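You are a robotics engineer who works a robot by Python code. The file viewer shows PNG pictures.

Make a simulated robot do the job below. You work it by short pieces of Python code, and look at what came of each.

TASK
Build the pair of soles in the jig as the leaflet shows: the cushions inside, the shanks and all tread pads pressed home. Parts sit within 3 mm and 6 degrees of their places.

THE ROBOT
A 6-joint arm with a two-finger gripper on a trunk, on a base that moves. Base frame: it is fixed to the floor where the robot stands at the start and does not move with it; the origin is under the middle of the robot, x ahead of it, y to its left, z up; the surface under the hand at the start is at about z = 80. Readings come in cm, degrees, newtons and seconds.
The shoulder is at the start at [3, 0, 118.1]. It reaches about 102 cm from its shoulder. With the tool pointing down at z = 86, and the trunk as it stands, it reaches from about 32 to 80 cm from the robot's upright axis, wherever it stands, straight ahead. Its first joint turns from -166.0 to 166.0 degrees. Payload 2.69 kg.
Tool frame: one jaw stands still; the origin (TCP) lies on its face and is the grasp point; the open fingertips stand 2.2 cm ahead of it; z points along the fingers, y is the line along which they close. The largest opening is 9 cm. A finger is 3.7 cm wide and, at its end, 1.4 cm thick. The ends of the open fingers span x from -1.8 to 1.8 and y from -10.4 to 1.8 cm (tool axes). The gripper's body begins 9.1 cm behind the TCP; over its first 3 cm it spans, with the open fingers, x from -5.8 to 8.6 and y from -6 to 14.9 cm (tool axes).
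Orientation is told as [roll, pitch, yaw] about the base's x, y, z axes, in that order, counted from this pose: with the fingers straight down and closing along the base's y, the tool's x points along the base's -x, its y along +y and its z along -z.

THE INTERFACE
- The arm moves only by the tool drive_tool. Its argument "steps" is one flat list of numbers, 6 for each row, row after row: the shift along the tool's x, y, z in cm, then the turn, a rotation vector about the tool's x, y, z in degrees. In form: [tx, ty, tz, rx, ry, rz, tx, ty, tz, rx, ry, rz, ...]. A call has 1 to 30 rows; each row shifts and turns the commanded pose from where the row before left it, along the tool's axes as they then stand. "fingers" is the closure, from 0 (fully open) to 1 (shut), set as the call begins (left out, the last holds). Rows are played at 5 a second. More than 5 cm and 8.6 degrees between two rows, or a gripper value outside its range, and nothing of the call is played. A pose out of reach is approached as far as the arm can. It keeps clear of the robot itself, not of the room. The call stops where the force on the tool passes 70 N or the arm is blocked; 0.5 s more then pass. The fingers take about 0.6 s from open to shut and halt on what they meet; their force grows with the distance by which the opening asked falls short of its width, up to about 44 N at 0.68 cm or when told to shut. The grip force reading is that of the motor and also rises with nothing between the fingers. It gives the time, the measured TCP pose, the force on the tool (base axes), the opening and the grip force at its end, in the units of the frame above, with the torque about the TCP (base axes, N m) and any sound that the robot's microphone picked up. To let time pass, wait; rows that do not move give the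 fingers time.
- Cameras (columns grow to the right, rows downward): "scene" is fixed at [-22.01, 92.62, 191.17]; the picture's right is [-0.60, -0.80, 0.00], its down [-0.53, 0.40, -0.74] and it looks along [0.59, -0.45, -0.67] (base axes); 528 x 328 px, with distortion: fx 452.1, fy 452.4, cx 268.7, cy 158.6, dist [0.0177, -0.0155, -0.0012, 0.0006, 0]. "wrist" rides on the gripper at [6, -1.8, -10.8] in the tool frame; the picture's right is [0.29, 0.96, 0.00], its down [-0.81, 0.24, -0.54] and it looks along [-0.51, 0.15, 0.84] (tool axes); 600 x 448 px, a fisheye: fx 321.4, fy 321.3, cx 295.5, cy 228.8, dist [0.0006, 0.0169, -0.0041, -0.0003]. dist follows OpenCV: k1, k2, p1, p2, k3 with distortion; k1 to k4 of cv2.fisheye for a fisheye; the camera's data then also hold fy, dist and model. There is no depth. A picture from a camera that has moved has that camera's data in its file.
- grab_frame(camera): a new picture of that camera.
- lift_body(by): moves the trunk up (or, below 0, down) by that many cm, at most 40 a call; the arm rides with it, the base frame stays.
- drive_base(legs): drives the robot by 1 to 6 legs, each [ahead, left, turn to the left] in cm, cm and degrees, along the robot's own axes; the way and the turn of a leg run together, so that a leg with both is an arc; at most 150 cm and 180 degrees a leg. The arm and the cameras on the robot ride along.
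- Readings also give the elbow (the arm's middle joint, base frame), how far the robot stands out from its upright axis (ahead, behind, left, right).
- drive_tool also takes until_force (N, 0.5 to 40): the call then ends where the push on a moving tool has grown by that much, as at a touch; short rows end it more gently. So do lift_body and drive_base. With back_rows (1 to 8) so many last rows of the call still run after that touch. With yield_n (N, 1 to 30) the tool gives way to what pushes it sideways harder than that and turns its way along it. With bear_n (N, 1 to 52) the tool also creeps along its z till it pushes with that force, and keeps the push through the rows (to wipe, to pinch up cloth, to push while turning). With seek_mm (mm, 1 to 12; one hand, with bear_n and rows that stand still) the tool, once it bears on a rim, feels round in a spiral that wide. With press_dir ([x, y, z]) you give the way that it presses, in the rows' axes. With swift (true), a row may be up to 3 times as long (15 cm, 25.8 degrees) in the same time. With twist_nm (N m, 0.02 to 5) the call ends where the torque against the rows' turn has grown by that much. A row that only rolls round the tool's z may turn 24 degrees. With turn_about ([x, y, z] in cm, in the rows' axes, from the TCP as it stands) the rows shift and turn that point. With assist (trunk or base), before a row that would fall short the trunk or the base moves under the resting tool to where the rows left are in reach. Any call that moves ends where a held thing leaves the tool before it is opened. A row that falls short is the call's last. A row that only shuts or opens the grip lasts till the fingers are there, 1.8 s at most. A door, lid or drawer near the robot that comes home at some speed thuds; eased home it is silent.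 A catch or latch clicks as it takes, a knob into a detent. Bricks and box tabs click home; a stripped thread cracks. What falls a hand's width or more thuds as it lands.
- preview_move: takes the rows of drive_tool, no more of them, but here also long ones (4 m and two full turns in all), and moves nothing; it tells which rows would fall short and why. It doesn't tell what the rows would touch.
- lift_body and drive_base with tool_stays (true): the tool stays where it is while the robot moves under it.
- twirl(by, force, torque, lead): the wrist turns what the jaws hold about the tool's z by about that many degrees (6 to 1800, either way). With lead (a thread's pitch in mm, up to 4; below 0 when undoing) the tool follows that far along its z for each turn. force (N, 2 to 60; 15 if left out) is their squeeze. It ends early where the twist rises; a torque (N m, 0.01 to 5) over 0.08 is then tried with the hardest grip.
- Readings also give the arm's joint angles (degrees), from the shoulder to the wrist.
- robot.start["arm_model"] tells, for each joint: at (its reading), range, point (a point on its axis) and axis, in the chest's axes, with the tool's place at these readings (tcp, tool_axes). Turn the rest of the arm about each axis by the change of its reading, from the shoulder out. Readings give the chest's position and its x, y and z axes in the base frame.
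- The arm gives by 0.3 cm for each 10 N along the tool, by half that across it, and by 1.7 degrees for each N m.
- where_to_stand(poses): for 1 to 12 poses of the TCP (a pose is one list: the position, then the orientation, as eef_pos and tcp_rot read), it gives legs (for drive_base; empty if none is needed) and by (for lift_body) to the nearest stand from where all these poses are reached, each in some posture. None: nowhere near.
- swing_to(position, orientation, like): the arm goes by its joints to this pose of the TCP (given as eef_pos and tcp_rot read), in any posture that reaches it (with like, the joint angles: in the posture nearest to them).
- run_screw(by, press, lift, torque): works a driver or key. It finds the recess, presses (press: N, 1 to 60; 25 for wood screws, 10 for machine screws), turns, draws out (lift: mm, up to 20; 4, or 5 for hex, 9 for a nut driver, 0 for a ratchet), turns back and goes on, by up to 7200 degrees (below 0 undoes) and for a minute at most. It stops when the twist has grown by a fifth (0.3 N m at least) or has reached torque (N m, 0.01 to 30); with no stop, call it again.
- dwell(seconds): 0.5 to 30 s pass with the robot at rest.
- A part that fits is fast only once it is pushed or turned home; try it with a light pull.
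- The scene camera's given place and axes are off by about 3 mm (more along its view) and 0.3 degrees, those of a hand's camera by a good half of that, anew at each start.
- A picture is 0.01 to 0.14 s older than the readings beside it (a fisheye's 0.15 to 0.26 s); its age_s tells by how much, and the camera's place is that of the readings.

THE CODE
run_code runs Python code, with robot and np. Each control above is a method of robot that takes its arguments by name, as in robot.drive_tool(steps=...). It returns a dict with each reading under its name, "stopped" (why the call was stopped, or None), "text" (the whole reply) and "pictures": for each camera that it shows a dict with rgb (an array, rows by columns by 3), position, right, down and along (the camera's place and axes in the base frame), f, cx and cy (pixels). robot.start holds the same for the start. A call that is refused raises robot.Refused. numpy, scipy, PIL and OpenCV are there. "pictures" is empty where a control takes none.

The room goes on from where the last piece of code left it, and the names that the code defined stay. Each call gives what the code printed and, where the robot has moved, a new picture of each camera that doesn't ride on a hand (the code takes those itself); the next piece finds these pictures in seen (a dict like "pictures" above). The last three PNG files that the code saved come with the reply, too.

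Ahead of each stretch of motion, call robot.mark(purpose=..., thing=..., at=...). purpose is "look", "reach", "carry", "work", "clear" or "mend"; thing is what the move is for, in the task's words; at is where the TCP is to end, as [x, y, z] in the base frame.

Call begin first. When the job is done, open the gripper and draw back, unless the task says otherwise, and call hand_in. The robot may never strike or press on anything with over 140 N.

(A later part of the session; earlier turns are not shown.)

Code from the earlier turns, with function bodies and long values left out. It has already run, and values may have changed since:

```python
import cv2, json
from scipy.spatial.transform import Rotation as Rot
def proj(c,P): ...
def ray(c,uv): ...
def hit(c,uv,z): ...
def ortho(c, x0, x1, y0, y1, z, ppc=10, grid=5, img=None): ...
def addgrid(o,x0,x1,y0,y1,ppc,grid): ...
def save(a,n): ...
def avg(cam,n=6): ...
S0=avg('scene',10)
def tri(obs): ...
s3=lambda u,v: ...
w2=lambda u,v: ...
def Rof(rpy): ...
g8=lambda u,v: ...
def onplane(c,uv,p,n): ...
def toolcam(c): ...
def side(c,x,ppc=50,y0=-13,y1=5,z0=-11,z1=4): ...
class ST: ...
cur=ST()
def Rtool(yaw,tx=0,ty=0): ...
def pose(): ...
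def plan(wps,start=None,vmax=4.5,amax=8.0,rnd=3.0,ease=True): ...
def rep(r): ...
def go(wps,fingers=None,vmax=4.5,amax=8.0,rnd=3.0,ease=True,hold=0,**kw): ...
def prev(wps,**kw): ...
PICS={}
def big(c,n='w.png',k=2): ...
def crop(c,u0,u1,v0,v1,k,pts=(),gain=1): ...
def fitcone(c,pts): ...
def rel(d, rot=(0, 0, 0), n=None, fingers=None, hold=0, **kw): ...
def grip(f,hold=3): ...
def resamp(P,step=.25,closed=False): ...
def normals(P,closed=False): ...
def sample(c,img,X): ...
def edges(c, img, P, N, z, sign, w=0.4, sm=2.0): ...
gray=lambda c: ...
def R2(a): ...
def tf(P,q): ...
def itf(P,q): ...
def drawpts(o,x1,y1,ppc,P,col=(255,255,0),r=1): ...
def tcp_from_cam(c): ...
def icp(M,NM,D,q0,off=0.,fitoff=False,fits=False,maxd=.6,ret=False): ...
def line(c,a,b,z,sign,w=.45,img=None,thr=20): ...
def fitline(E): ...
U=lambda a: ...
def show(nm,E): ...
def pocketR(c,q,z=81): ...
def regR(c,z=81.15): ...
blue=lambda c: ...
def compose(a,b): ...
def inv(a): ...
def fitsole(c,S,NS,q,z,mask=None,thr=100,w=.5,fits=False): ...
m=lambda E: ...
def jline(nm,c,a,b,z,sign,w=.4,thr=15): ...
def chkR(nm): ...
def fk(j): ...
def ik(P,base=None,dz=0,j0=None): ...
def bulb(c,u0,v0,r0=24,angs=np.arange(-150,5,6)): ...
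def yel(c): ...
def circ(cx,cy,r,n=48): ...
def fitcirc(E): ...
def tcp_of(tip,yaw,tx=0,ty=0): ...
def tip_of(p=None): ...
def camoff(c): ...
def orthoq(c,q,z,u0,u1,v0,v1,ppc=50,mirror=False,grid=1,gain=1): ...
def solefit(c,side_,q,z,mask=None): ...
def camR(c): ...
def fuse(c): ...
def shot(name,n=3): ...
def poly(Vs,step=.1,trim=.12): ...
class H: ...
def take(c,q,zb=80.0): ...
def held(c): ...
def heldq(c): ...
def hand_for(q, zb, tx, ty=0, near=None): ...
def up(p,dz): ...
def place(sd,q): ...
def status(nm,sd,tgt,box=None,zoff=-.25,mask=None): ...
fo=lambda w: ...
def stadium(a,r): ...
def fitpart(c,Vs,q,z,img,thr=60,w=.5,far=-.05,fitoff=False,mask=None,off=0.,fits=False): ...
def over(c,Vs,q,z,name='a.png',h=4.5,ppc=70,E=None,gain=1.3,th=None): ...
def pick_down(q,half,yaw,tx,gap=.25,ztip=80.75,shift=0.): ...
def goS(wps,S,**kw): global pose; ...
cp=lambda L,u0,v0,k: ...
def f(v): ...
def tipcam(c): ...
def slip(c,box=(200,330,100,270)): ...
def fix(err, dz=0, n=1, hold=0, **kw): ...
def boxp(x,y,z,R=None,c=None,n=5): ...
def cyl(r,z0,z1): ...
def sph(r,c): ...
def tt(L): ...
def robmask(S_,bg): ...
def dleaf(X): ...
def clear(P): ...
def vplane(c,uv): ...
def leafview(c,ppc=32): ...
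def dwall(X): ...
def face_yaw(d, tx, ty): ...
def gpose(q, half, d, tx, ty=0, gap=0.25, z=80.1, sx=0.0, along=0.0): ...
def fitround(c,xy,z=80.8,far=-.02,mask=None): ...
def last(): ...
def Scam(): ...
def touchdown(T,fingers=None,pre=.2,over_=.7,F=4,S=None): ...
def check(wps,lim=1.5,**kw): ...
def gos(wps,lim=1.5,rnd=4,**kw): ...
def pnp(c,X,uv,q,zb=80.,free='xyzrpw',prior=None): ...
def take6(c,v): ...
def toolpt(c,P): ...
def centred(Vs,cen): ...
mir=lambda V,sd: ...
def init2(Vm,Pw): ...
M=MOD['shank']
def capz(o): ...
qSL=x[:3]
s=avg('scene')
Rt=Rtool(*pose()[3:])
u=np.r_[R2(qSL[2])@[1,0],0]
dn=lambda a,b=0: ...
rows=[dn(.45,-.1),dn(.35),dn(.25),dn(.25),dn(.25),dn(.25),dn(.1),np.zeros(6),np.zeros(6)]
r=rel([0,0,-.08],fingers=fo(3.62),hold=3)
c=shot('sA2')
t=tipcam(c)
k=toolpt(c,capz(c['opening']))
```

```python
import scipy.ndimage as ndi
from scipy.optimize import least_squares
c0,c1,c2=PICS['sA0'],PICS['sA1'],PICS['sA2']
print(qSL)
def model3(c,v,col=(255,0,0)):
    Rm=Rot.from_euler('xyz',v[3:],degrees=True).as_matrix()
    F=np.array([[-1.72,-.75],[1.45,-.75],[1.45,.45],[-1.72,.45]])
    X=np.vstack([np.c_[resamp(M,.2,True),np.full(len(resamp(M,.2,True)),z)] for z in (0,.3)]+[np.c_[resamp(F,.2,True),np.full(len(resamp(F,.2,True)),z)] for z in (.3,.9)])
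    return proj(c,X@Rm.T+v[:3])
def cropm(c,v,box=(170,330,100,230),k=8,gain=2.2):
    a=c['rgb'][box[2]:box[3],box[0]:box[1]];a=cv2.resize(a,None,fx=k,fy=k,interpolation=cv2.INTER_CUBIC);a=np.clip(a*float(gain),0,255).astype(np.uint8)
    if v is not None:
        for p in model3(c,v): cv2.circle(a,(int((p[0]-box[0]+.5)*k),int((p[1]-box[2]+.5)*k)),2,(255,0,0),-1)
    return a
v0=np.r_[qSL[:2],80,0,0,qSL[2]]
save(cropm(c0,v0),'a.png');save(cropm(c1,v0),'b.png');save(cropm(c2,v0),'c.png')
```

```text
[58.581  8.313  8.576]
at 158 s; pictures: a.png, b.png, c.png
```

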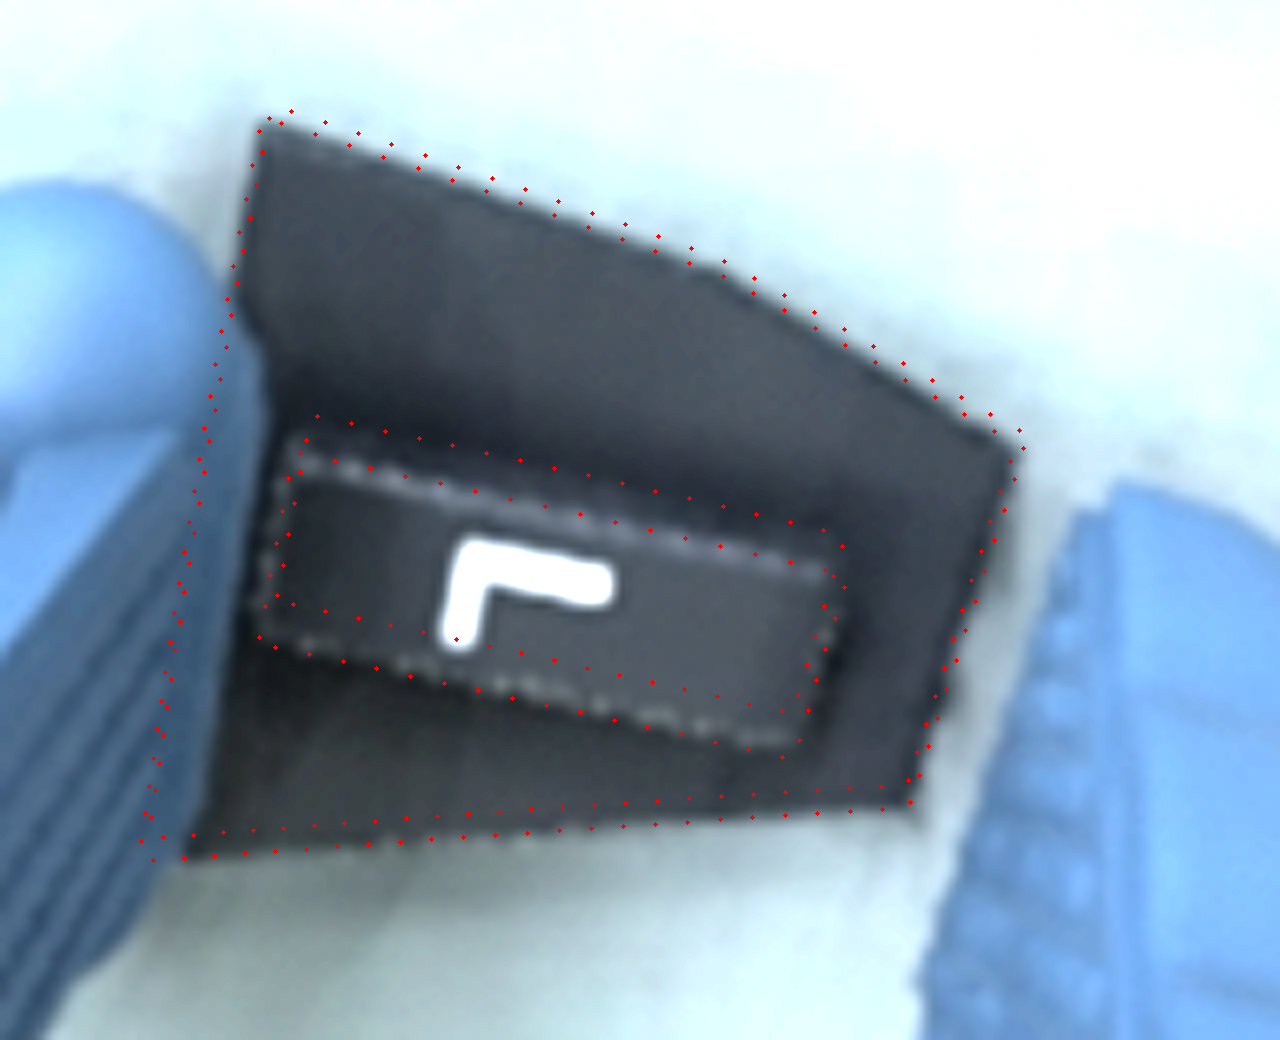

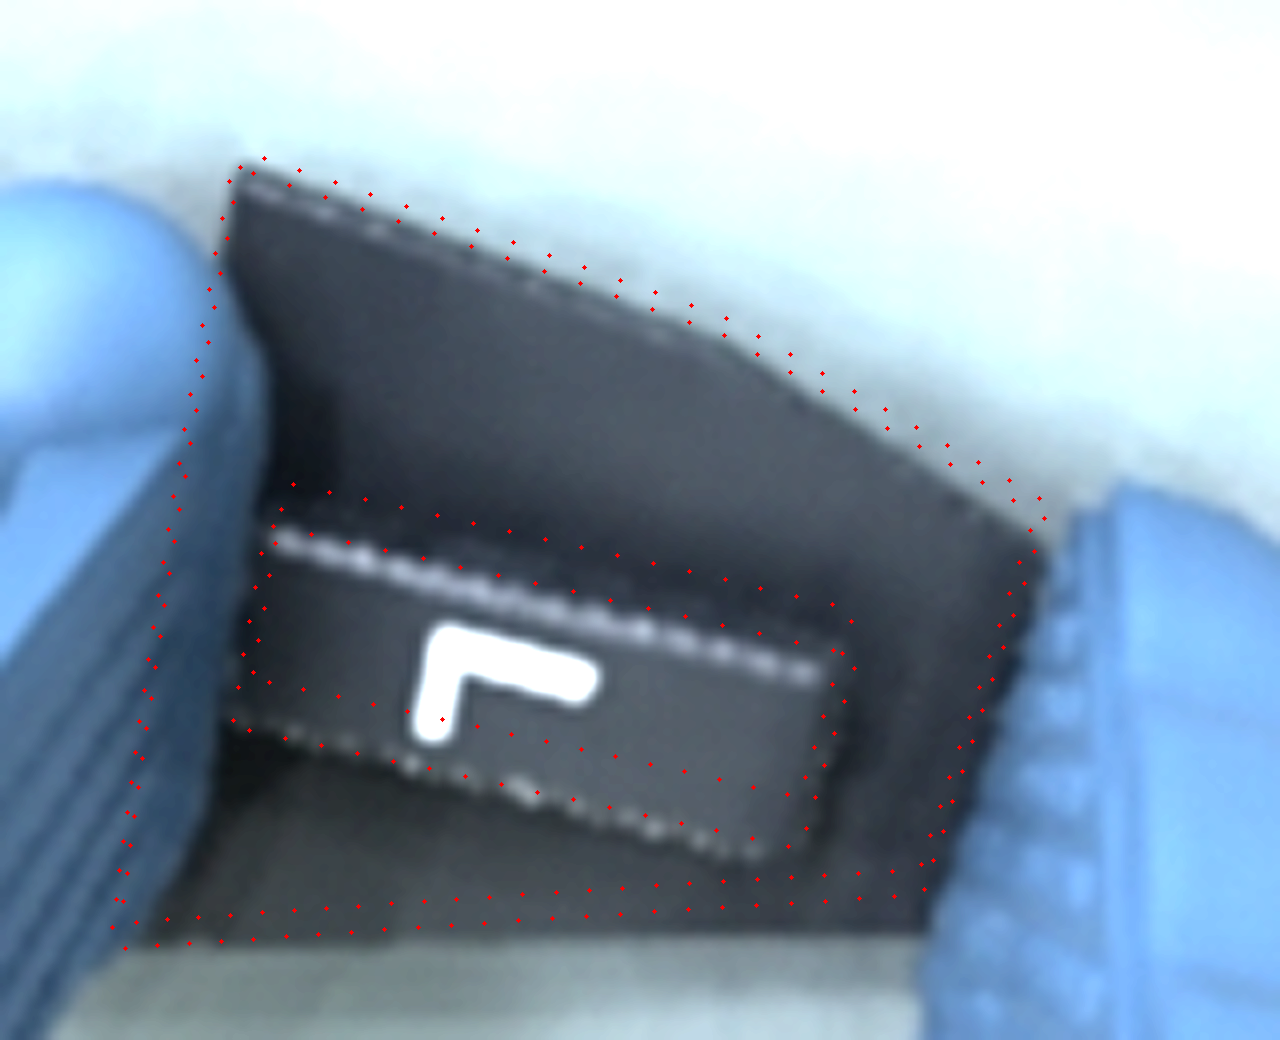

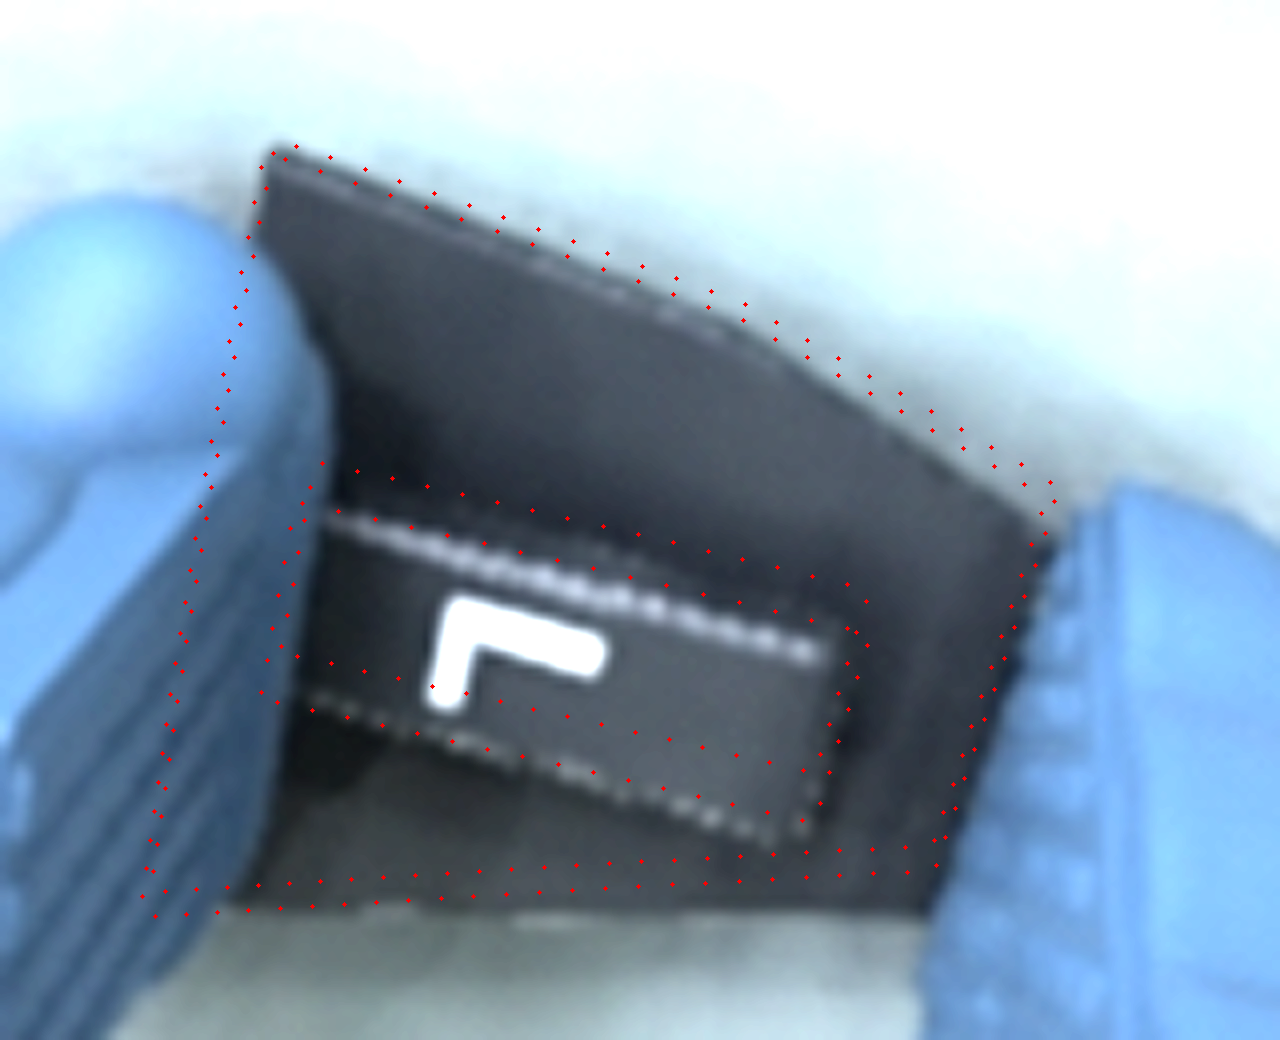

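```python
r=robot.dwell(seconds=1.0);cur.r=r;rep(r)
Rt=Rtool(*pose()[3:])
r=rel([0,0,-.35],n=3,hold=3)
c3=shot('sA3');t=tipcam(c3);k=toolpt(c3,capz(c3['opening']))
print('tip',itf([t[:2]],qSL),t[2],'cap',itf([k[:2]],qSL),k[2])
save(cropm(c3,v0),'a.png')
```

```text
t 158.6 pose [ 60.69   8.67  82.8  -81.6   -3.5    0.  ] F [-1.2, 0.0, 14.5] M [-0.11, 0.61, 0.0] open 3.72 3.5 j [-11.8, 28.0, 0.0, 127.3, -0.7, 21.0, 93.8] stop None
   >> mean force: [-1.03, -0.58, 14.37]
t 159.9 pose [ 60.71   8.47  82.68 -81.4   -3.     0.  ] F [-0.9, -0.4, 22.1] M [-0.16, 0.95, 0.06] open 3.72 4.0 j [-11.8, 28.4, 0.0, 126.8, -0.5, 21.8, 93.6] stop None
   >> mean force: [-0.73, -0.59, 22.39]
   >> joints allow a turn about the tool's z of: [80.0, -260.0]
tip [[ 2.35598158 -0.13045004]] 80.45855682686687 cap [[-2.5152046  -0.13375467]] 81.76238742815363
at 160 s; pictures: scene, a.png
```

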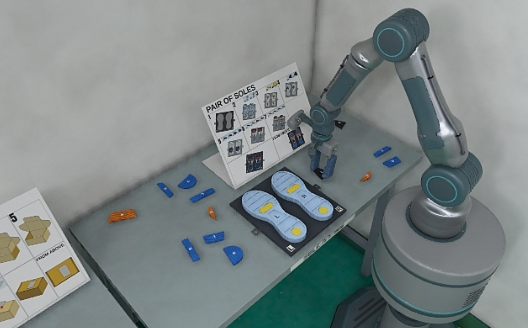

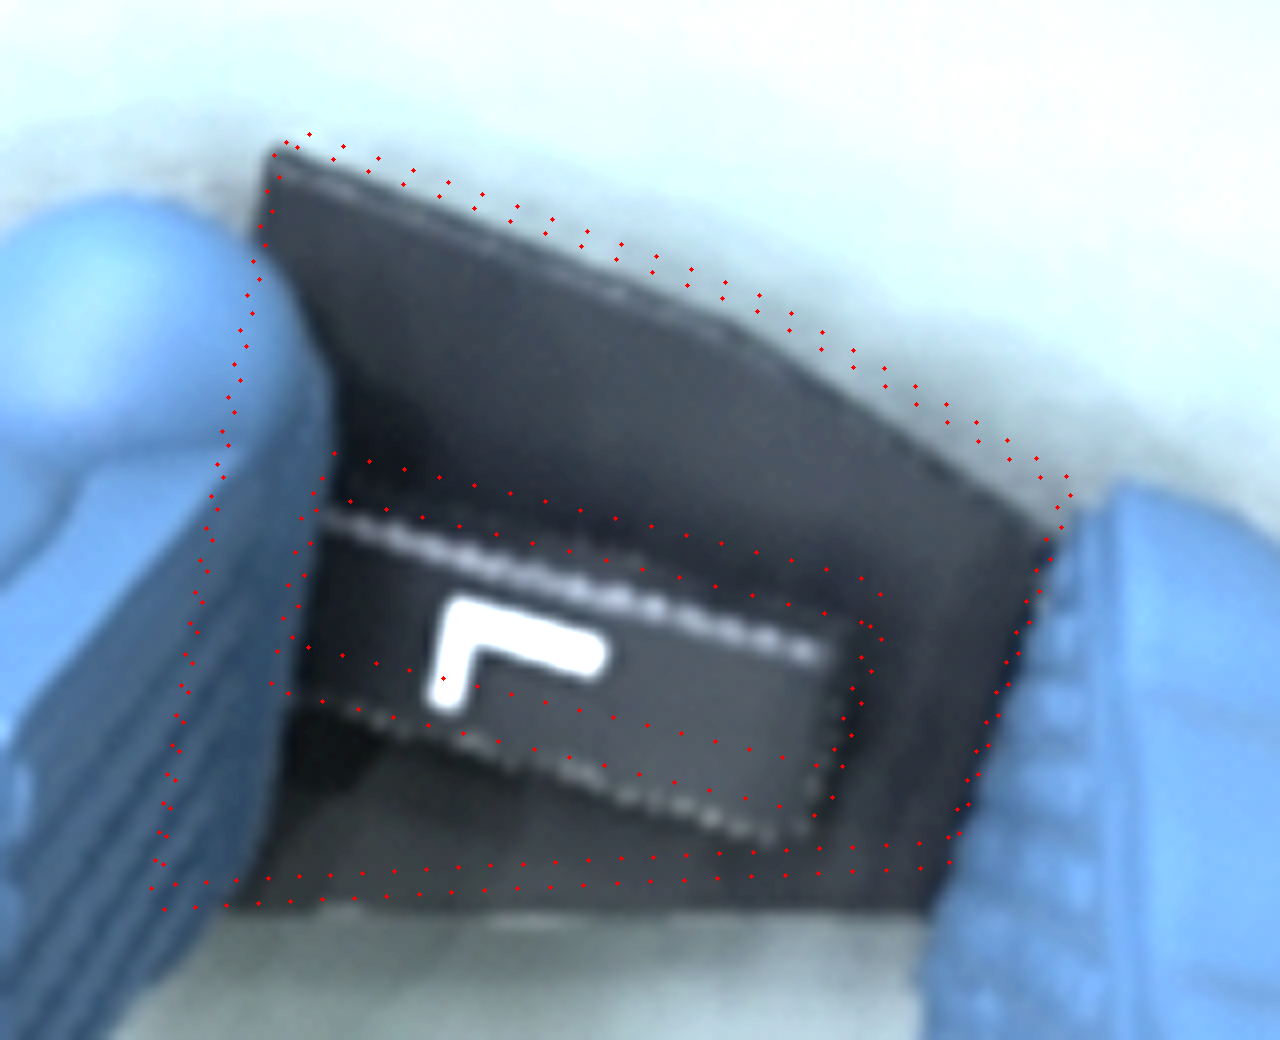

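```python
robot.mark(purpose='carry',thing='left shank',at=[60.7,8.6,84.5])
Rt=Rtool(*pose()[3:]);upr=lambda a:np.r_[Rt.T@[0,0,a],0,0,0]
rows=[upr(.3),upr(.3),upr(.3),upr(.4),upr(.5),upr(.5),np.zeros(6),np.zeros(6)]
r=robot.drive_tool(steps=[float(v) for v in np.ravel(rows)]);cur.r=r;rep(r)
c4=shot('sA4');save(cropm(c4,v0),'a.png')
```

```text
t 161.5 pose [ 60.5    8.64  83.44 -81.5   -4.5   -0.1 ] F [0.1, 0.5, 0.1] M [-0.01, 0.02, 0.03] open 3.63 0.1 j [-11.8, 26.6, 0.0, 128.4, -0.9, 20.4, 94.1] stop stopped in row 6: the held thing left the tool; the commanded pose is now the measured one
   >> joints allow a turn about the tool's z of: [80.0, -260.0]
   >> stopped in row 6: the held thing left the tool; the commanded pose is now the measured one
at 162 s; pictures: scene, a.png
```

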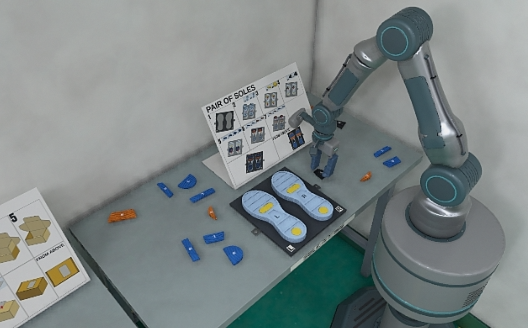

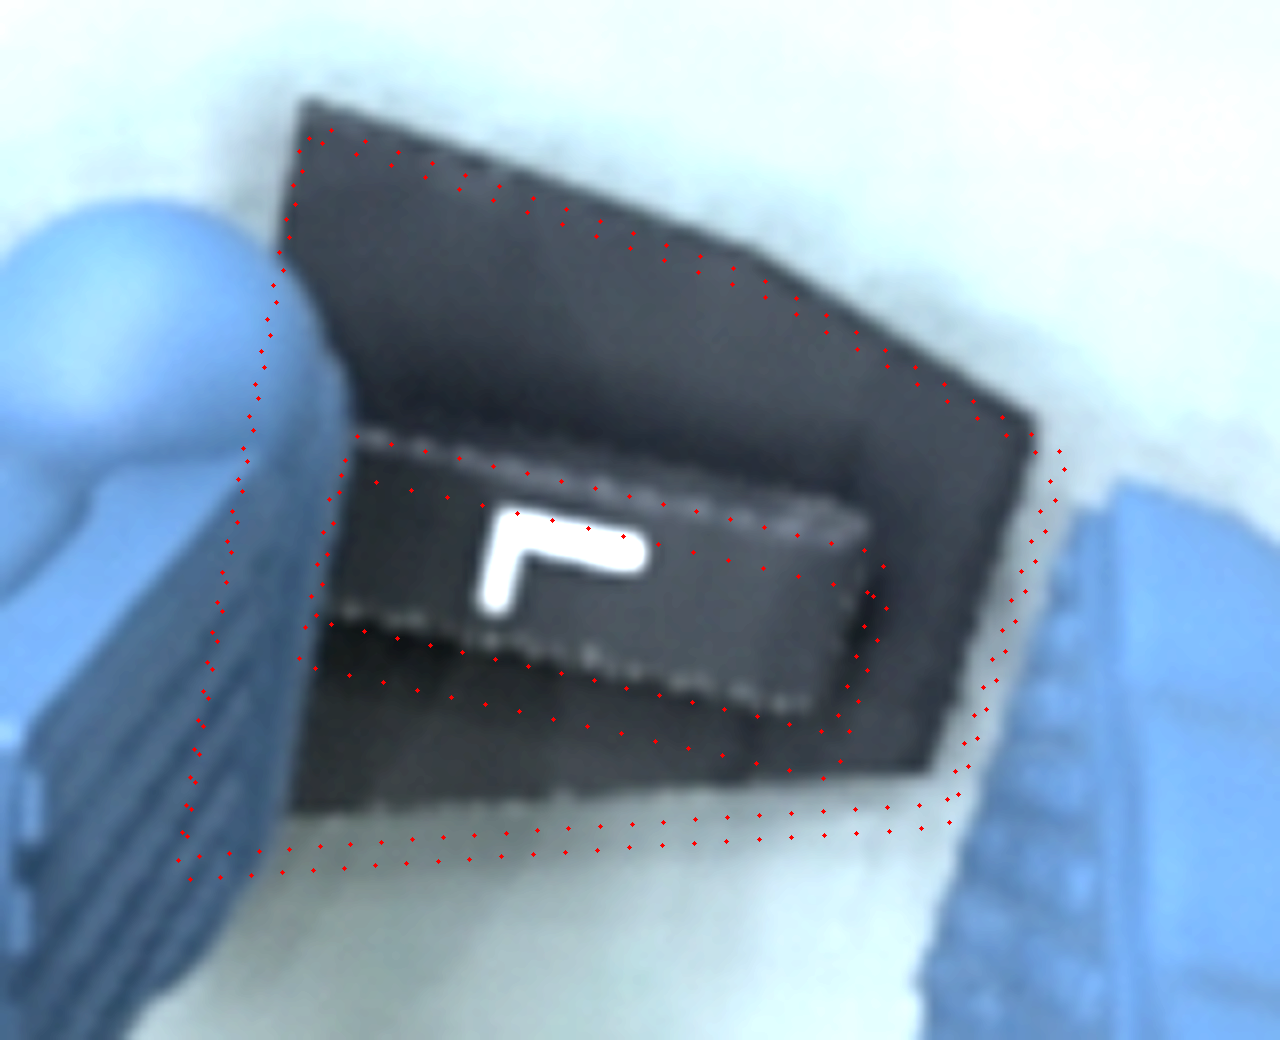

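```python
r=robot.dwell(seconds=0.5);cur.r=r;rep(r)
c=shot('sA5');save(cropm(c,v0),'a.png')
gray_=lambda c:c['rgb'].astype(float).mean(2)
x,e,n,E=fitpart(c,M,qSL,80.3,-gray_(c),thr=60);print(x,e,n)
s=avg('scene');save(ortho(s,30,95,-35,25,80,14,5),'b.png')
print(cur.r['robot x, y, heading'],cur.r['text'])
print([k for k in PICS])
```

```text
t 162.1 pose [ 60.48   8.64  83.48 -81.5   -4.5   -0.1 ] F [-0.1, 0.6, 0.6] M [-0.03, 0.02, -0.01] open 3.63 0.1 j [-11.8, 26.6, 0.0, 128.4, -0.9, 20.3, 94.1] stop None
   >> mean force: [-0.21, -0.02, 0.42]
[58.487  8.412  8.042  0.     1.   ] 0.026 105
[15.25, -0.11, -0.2] t: 162.1
eef_pos: [60.48, 8.64, 83.48]
tcp_rot: [4.5, -0.1, -81.5]
wrist_force: [-0.1, 0.6, 0.6]
mean force: [-0.21, -0.02, 0.42]
moment: [-0.03, 0.02, -0.01]
opening: 3.63
grip_force: 0.1
joint angles: [-11.8, 26.6, 0.0, 128.4, -0.9, 20.3, 94.1]
elbow: [39.61, 4.4, 139.31]
trunk travel left (down, up): [-12.0, 42.0]
robot x, y, heading: [15.25, -0.11, -0.2]
stands out: [60.8, 27.0, 27.0, 27.0]
chest position: [15.46, -0.04, 105.04]
chest axes: [[1.0, -0.0005, -0.0026], [0.0005, 1.0, -0.0005], [0.0026, 0.0005, 1.0]]
['w0', 'mL_pre', 'mL_low2', 'mL_grip', 'mL_way', 'mL_hov', 'mL_in', 'mL_done', 'mR_pre', 'mR_grip', 'mR_hov', 'mR_in', 'mR_in2', 'mR_done', 'c1_pre', 'c1_low', 'c1_grip', 'c1_up', 'c1_hov', 'c1_in', 'c1_in2', 'c1_done', 'c2_pre', 'c2_grip', 'c2_grip2', 'tmp', 'c2_open', 'c2_flat', 'c2_low', 'c2_hov', 'c2_in', 'c2_in2', 'c2_rel', 'leaf', 'c3_pre', 'c3_grip', 'c3_hov', 'c3_in', 'c3_in2', 'c3_rel', 'c4_pre', 'c4_grip', 'c4_hov', 'c4_in', 'c4_in2', 'c4_in3', 'c4_rel', 'c4_push', 'c4_push2', 'sL_pre', 'sL_grip', 'sL_pre2', 'sL_low', 'sL_low2', 'sL_low3', 'sL_pre3', 'sL_pre4', 'sL_pre5', 'sL_low4', 'sL_grip2', 'sL_A', 'sL_A2', 'sA0', 'sA1', 'sA2', 'sA3', 'sA4',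 'sA5']
at 162 s; pictures: scene, a.png, b.png
```

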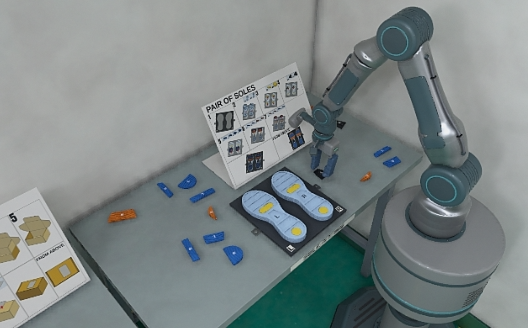

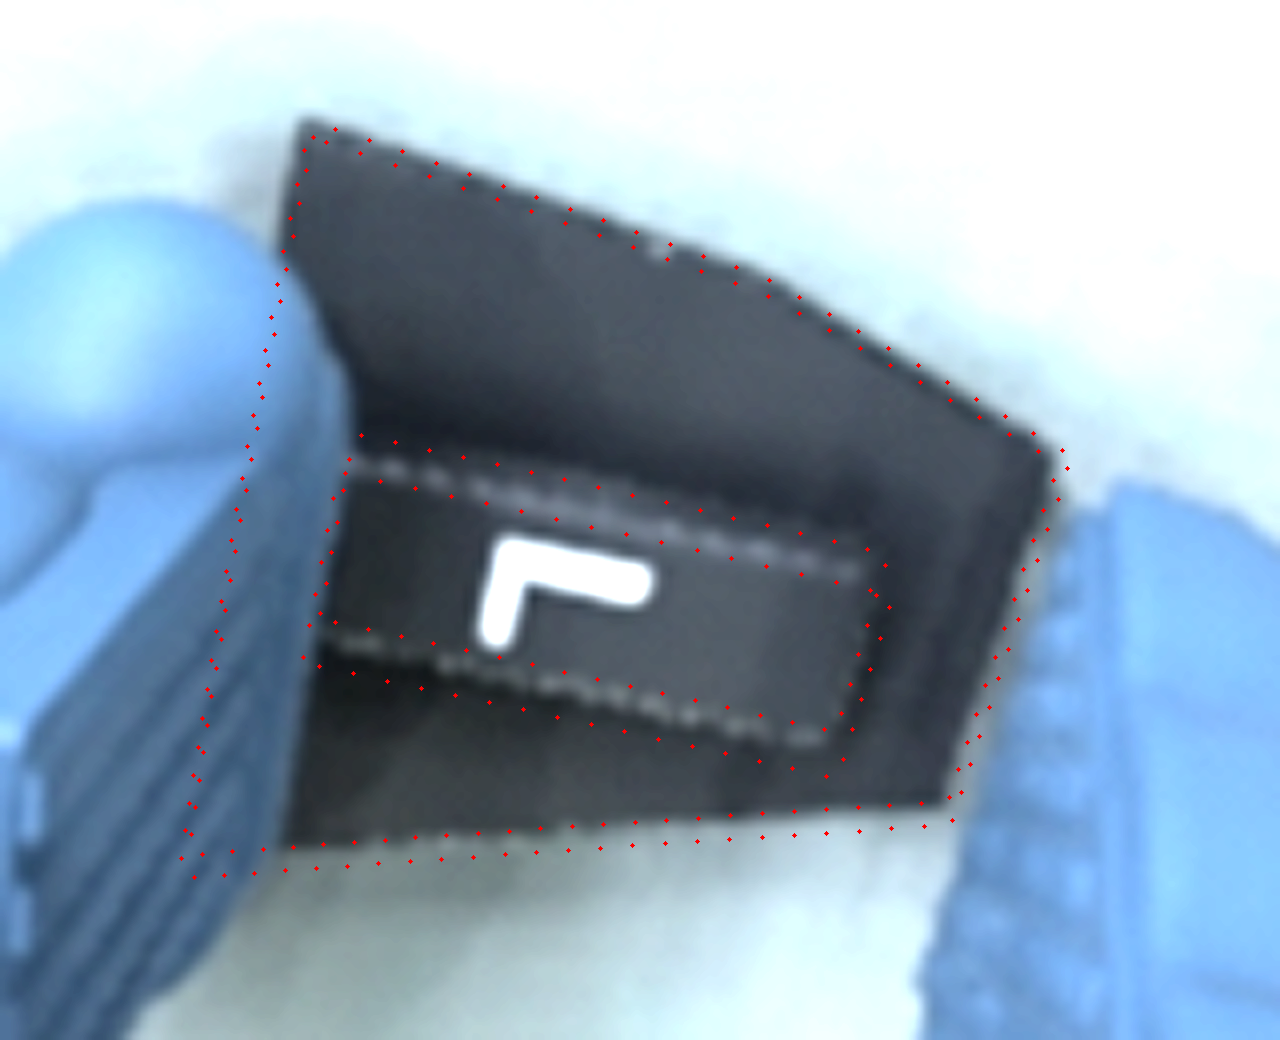

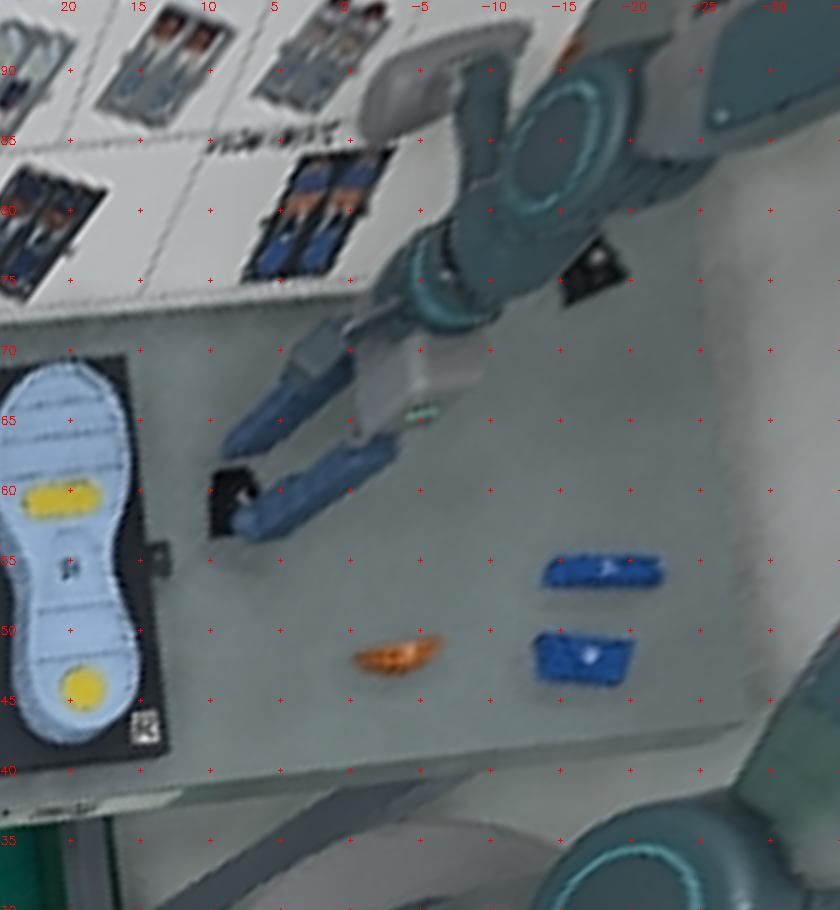

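```python
qSL=np.array([58.49,8.41,8.1])
for bx in (15.25,10,8,6,4):
    print(bx,[ (ik(P,base=(bx,0),dz=-13.1)) for P in ([43.0,6,82.2,-83,-13.5,0],[43.0,6,89,-83,-13.5,0],[78,-15.7,82.2,-67,-4.5,0])])
for k in ['w0','c1_pre','c2_pre','c3_pre','c4_pre','mR_pre','mR_hov','c2_hov','c3_hov','c1_hov']:
    print(k,np.round(PICS[k]['pose'],1))
print(S0.keys() if hasattr(S0,'keys') else '')
save(ortho(PICS['w0'],34,60,-22,18,80,25,2),'a.png')
```

```text
15.25 [(array([-15.5,  20.3, 147. ,  -8. ,  13.9, 106.5]), 4.22), (array([-15.3,   5.1, 147. ,  -3.9,  27.1, 102. ]), 3.84), (array([15.9, 45.6, 91.5,  4.6, 39.5, 47.6]), 0.0)]
10 [(array([-12.2,  20.7, 147. , -10.8,   6.1, 106. ]), 2.11), (array([-12.2,   6.8, 147. ,  -3.5,  18.5,  98.5]), 1.7), (array([14.6, 51.5, 79.1,  3.9, 45.9, 49.7]), 0.0)]
8 [(array([-11.3,  21. , 147. , -17.9,   3. , 112.1]), 1.3), (array([-11.3,   7.6, 147. ,  -3.6,  15. ,  97.7]), 0.91), (array([14.2, 54. , 73.9,  3.7, 48.6, 50.4]), 0.0)]
6 [(array([ -10.5,   21.5,  147. , -115.1,    0.8,  208.5]), 0.48), (array([-10.5,   8.5, 147. ,  -3.8,  11.5,  97.1]), 0.12), (array([13.8, 56.7, 68.1,  3.5, 51.6, 51.1]), 0.0)]
4 [(array([ -9.9,  22.3, 145.7,  21.9,  -1.6,  70.9]), 0.0), (array([ -9.8,  10.3, 144.4,  -2.9,  11.8,  95.6]), 0.0), (array([13.4, 59.7, 61.8,  3.4, 54.9, 51.7]), 0.0)]
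w0 [ 48.5 -15.3 112.8   0.    0.    0.1]
c1_pre [49.  60.8 87.1  7.   0.3 -0.1]
c2_pre [44.8  7.3 86.5 62.9 -8.9 -0.3]
c3_pre [ 87.4  -7.2  85.9  94.3  -9.1 -12. ]
c4_pre [ 77.7  -8.2  84.6  -0.7 -12.2 -13.7]
mR_pre [ 67.8  65.   93.1 104.1  -0.   -0.1]
mR_hov [51.2 24.8 84.1  8.5 -0.  -0.1]
c2_hov [54.7 34.4 85.4 96.7 -9.5 -0.1]
c3_hov [ 42.9  21.5  85.9  80.4  -9.  -12.2]
c1_hov [42.3 34.3 85.9 16.5 -8.   0.2]
dict_keys(['position', 'right', 'down', 'along', 'f', 'cx', 'cy', 'fy', 'dist', 'model', 'age_s', 'rgb'])
at 162 s; pictures: a.png
```

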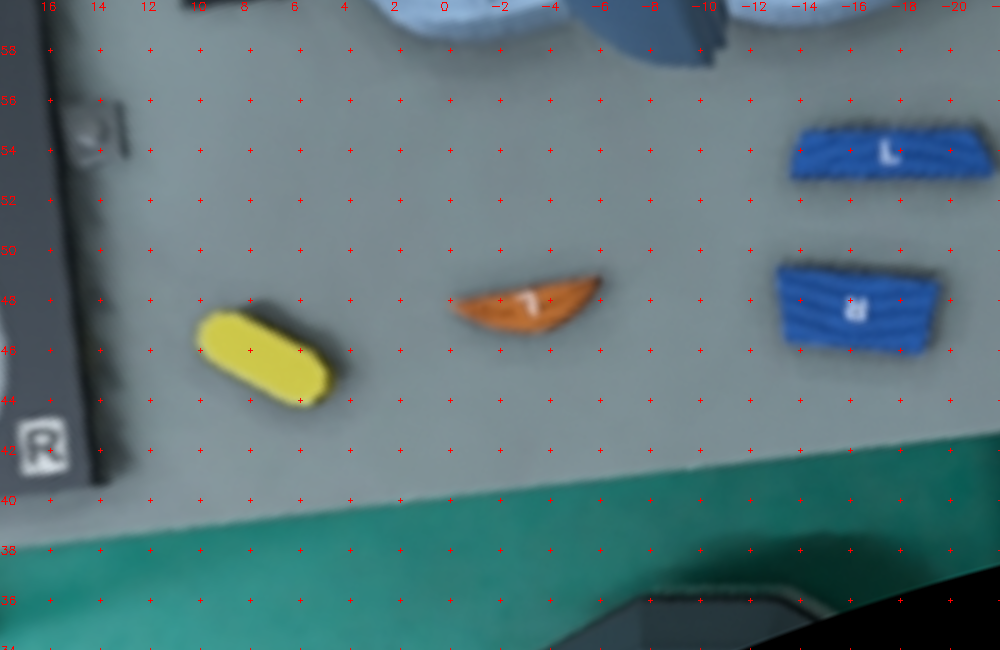

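```python
for dz in (-13.1,-18,-22):
  for bx in (3,1,-1):
    print(dz,bx,[ (ik(P,base=(bx,0),dz=dz)) for P in ([43.0,6,82.2,-83,-13.5,0],[78,-15.7,82.2,-67,-4.5,0],[52.8,34.5,85,-83,-6,0])])
```

```text
-13.1 3 [(array([  -9.6,   22.9,  144. , -113. ,    0.6,  205.5]), 0.02), (array([13.2, 61.4, 58.3,  3.3, 56.7, 52. ]), 0.0), (array([-37.7,  38.4, 100.8,  -5.1,  35.7, 124.8]), 0.0)]
-13.1 1 [(array([ -9. ,  24.1, 140.9, -14.8,   1.5, 106.7]), 0.0), (array([12.9, 65.2, 50.5,  3.1, 60.7, 52.7]), 0.0), (array([-36.5,  40. ,  97.4,  -4.8,  37.4, 123.2]), 0.0)]
-13.1 -1 [(array([ -8.5,  25.5, 137.7,  -4.6,   3.4,  96. ]), 0.0), (array([12.5, 69.8, 40.7,  2.9, 65.8, 53.3]), 0.0), (array([-35.4,  41.8,  93.9,  -4.4,  39.1, 121.6]), 0.0)]
-18 3 [(array([ -9.5,  14.4, 143.4,  -3.4,   8.7,  95.8]), 0.0), (array([13.2, 57.9, 57.5,  3.1, 61. , 52.3]), 0.0), (array([-37.7,  33.9,  99.7,  -4.6,  41.3, 124. ]), 0.0)]
-18 1 [(array([ -9. ,  16.1, 140.3,  -2.2,  10.1,  94.1]), 0.0), (array([12.9, 61.8, 49.5,  3. , 65. , 52.9]), 0.0), (array([-36.5,  35.7,  96.3,  -4.3,  42.8, 122.5]), 0.0)]
-18 -1 [(array([ -8.5,  17.9, 137.1,  -1.3,  11.5,  92.7]), 0.0), (array([12.5, 66.7, 39.5,  2.9, 70.1, 53.5]), 0.0), (array([-35.4,  37.6,  92.7,  -4. ,  44.4, 121.1]), 0.0)]
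-22 3 [(array([ -9.5,   8. , 142. ,  -1.8,  16.5,  94.2]), 0.0), (array([13.2, 55.5, 55.9,  3. , 65. , 52.5]), 0.0), (array([-37.7,  30.7,  98.1,  -4.2,  46.1, 123.5]), 0.0)]
-22 1 [(array([ -9. ,  10.2, 138.9,  -1.3,  17.4,  93.1]), 0.0), (array([12.9, 59.7, 47.6,  2.9, 69.1, 53.1]), 0.0), (array([-36.5,  32.6,  94.7,  -3.9,  47.5, 122. ]), 0.0)]
-22 -1 [(array([ -8.5,  12.2, 135.8,  -0.8,  18.5,  92.2]), 0.0), (array([12.5, 65. , 36.9,  2.8, 74.5, 53.8]), 0.0), (array([-35.4,  34.6,  91.2,  -3.7,  49. , 120.6]), 0.0)]
at 162 s; pictures: none, as the robot has not moved
```

```python
robot.mark(purpose='mend',thing='left shank',at=[60.8,8.7,83.5])
grip(fo(4.8),1)
r=robot.lift_body(by=-7,tool_stays=True);cur.r=r;rep(r)
r=robot.drive_base(legs=[[-13,0,0]],tool_stays=True);cur.r=r;rep(r)
r=robot.dwell(seconds=.5);cur.r=r
print(r['robot x, y, heading'],r['chest position'])
c=shot('sB0');x,e,n,E=fitpart(c,M,qSL,80.3,-gray_(c),thr=60);print(x,e,n);qSL=x[:3]
t=tipcam(c);k=toolpt(c,capz(c['opening']));print('tip',itf([t[:2]],qSL),t[2],'cap',itf([k[:2]],qSL),k[2])
save(cropm(c,np.r_[qSL[:2],80,0,0,qSL[2]]),'a.png')
```

```text
t 162.8 pose [ 60.58   8.56  83.41 -81.5   -4.5   -0.1 ] F [-0.4, -0.3, -0.4] M [0.01, 0.02, 0.03] open 4.83 0.0 j [-11.9, 26.7, 0.0, 128.3, -1.0, 20.5, 94.2] stop None
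   >> mean force: [-0.01, 0.58, 0.05]
   >> joints allow a turn about the tool's z of: [80.0, -260.0]
t 164.3 pose [ 60.48   8.51  83.61 -81.5   -4.5   -0.1 ] F [0.1, 0.7, 0.0] M [-0.02, -0.02, 0.02] open 4.83 0.1 j [-11.8, 17.7, 0.0, 126.6, -0.6, 31.0, 93.8] stop None
t 167.5 pose [ 60.76   8.52  83.42 -81.5   -4.4   -0.1 ] F [0.5, 0.1, -0.5] M [-0.03, -0.02, -0.01] open 4.83 0.1 j [-9.0, 31.2, 0.0, 103.2, -0.2, 40.9, 90.6] stop None
[2.33, 0.07, 0.1] [2.53, -0.13, 98.19]
[58.544  8.279  8.415  0.     1.   ] 0.012 145
tip [[ 2.43846503 -0.07175369]] 81.19739277850601 cap [[-3.57988046 -0.07845548]] 82.38797209231704
at 168 s; pictures: scene, a.png
```

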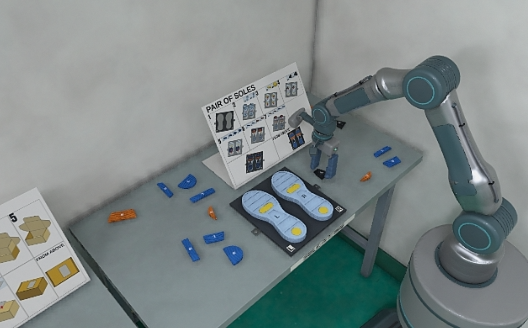

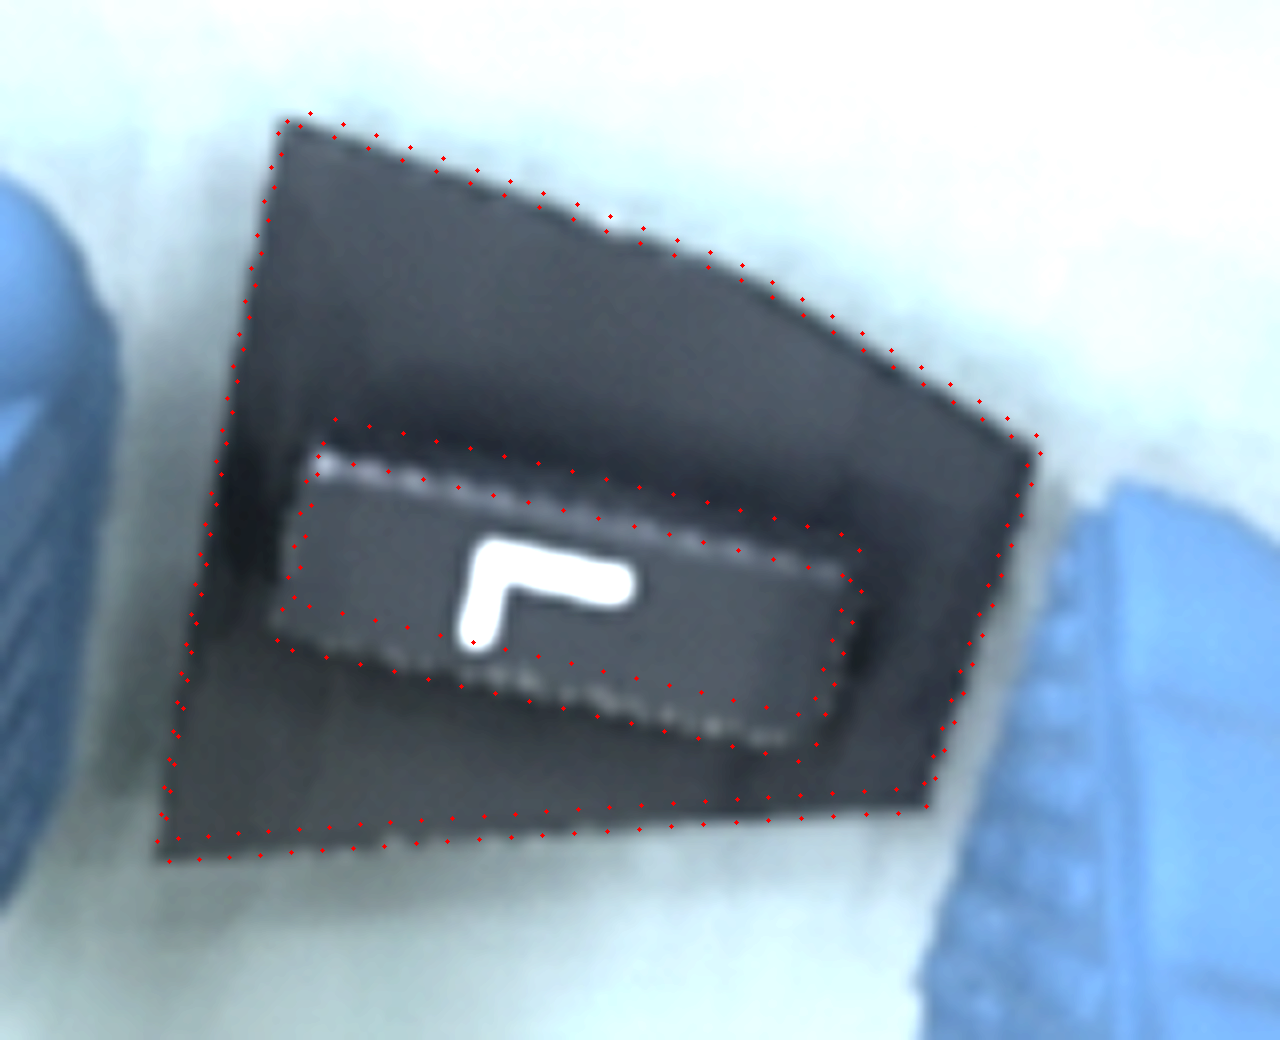

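```python
robot.mark(purpose='work',thing='left shank',at=[44.8,6.6,82.3])
Rt=Rtool(*pose()[3:]);u=np.r_[R2(qSL[2])@[1,0],0]
dn=lambda a,b=0:np.r_[Rt.T@(np.array([0,0,-a])+b*u),0,0,0]
rows=[dn(.45,.25),dn(.35),dn(.25),dn(.25),dn(.25),dn(.25),dn(.12)]
r=robot.drive_tool(steps=[float(v) for v in np.ravel(rows)],until_force=3,back_rows=1);cur.r=r;rep(r)
assert 'touch' in r['text'] and pose()[2]<82.5
u=np.r_[R2(7.2)@[1,0],0]
st=[.3,.6,.9]+[1.1]*11+[1.0,.7,.4,.2]
print(sum(st))
rows=[dn(0,-a) for a in st]+[np.zeros(6)]*2
r=robot.drive_tool(steps=[float(v) for v in np.ravel(rows)]);cur.r=r;rep(r)
c=shot('sB1');t=tipcam(c);q0=np.r_[t[:2]-R2(8.4)@[2.35,0],8.4]
x,e,n,E=fitpart(c,M,q0,80.3,-gray_(c),thr=60);print(x,e,n);qSL=x[:3]
k=toolpt(c,capz(c['opening']));print('tip',itf([t[:2]],qSL),t[2],'cap',itf([k[:2]],qSL),k[2])
save(cropm(c,np.r_[qSL[:2],80,0,0,qSL[2]],box=(130,330,70,230),k=6,gain=1.6),'a.png')
save(orthoq(c,qSL,80,-7,4,-6,8,60),'b.png')
```

```text
t 170.1 pose [ 60.79   8.55  82.35 -81.5   -4.5   -0.1 ] F [-0.1, -0.2, 3.6] M [0.04, 0.09, 0.0] open 4.81 0.0 j [-9.0, 32.5, 0.0, 103.3, -0.1, 39.6, 90.5] stop None
   >> joints allow a turn about the tool's z of: [80.0, -260.0]
   >> a touch in row 6; it went on from row 7
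16.2
t 174.3 pose [ 44.79   6.44  82.08 -81.5   -4.5    0.  ] F [2.3, -1.5, 4.4] M [0.02, 0.01, -0.01] open 4.81 0.0 j [-9.6, 16.1, 0.0, 132.5, -0.2, 26.8, 91.3] stop None
   >> mean force: [2.49, 0.05, 3.61]
   >> joints allow a turn about the tool's z of: [80.0, -260.0]
[42.63   6.042  8.389  0.     1.   ] 0.012 110
tip [[2.46151045 0.07917897]] 79.85053695920227 cap [[-3.53656492  0.07398863]] 81.04235225345856
at 174 s; pictures: scene, a.png, b.png
```

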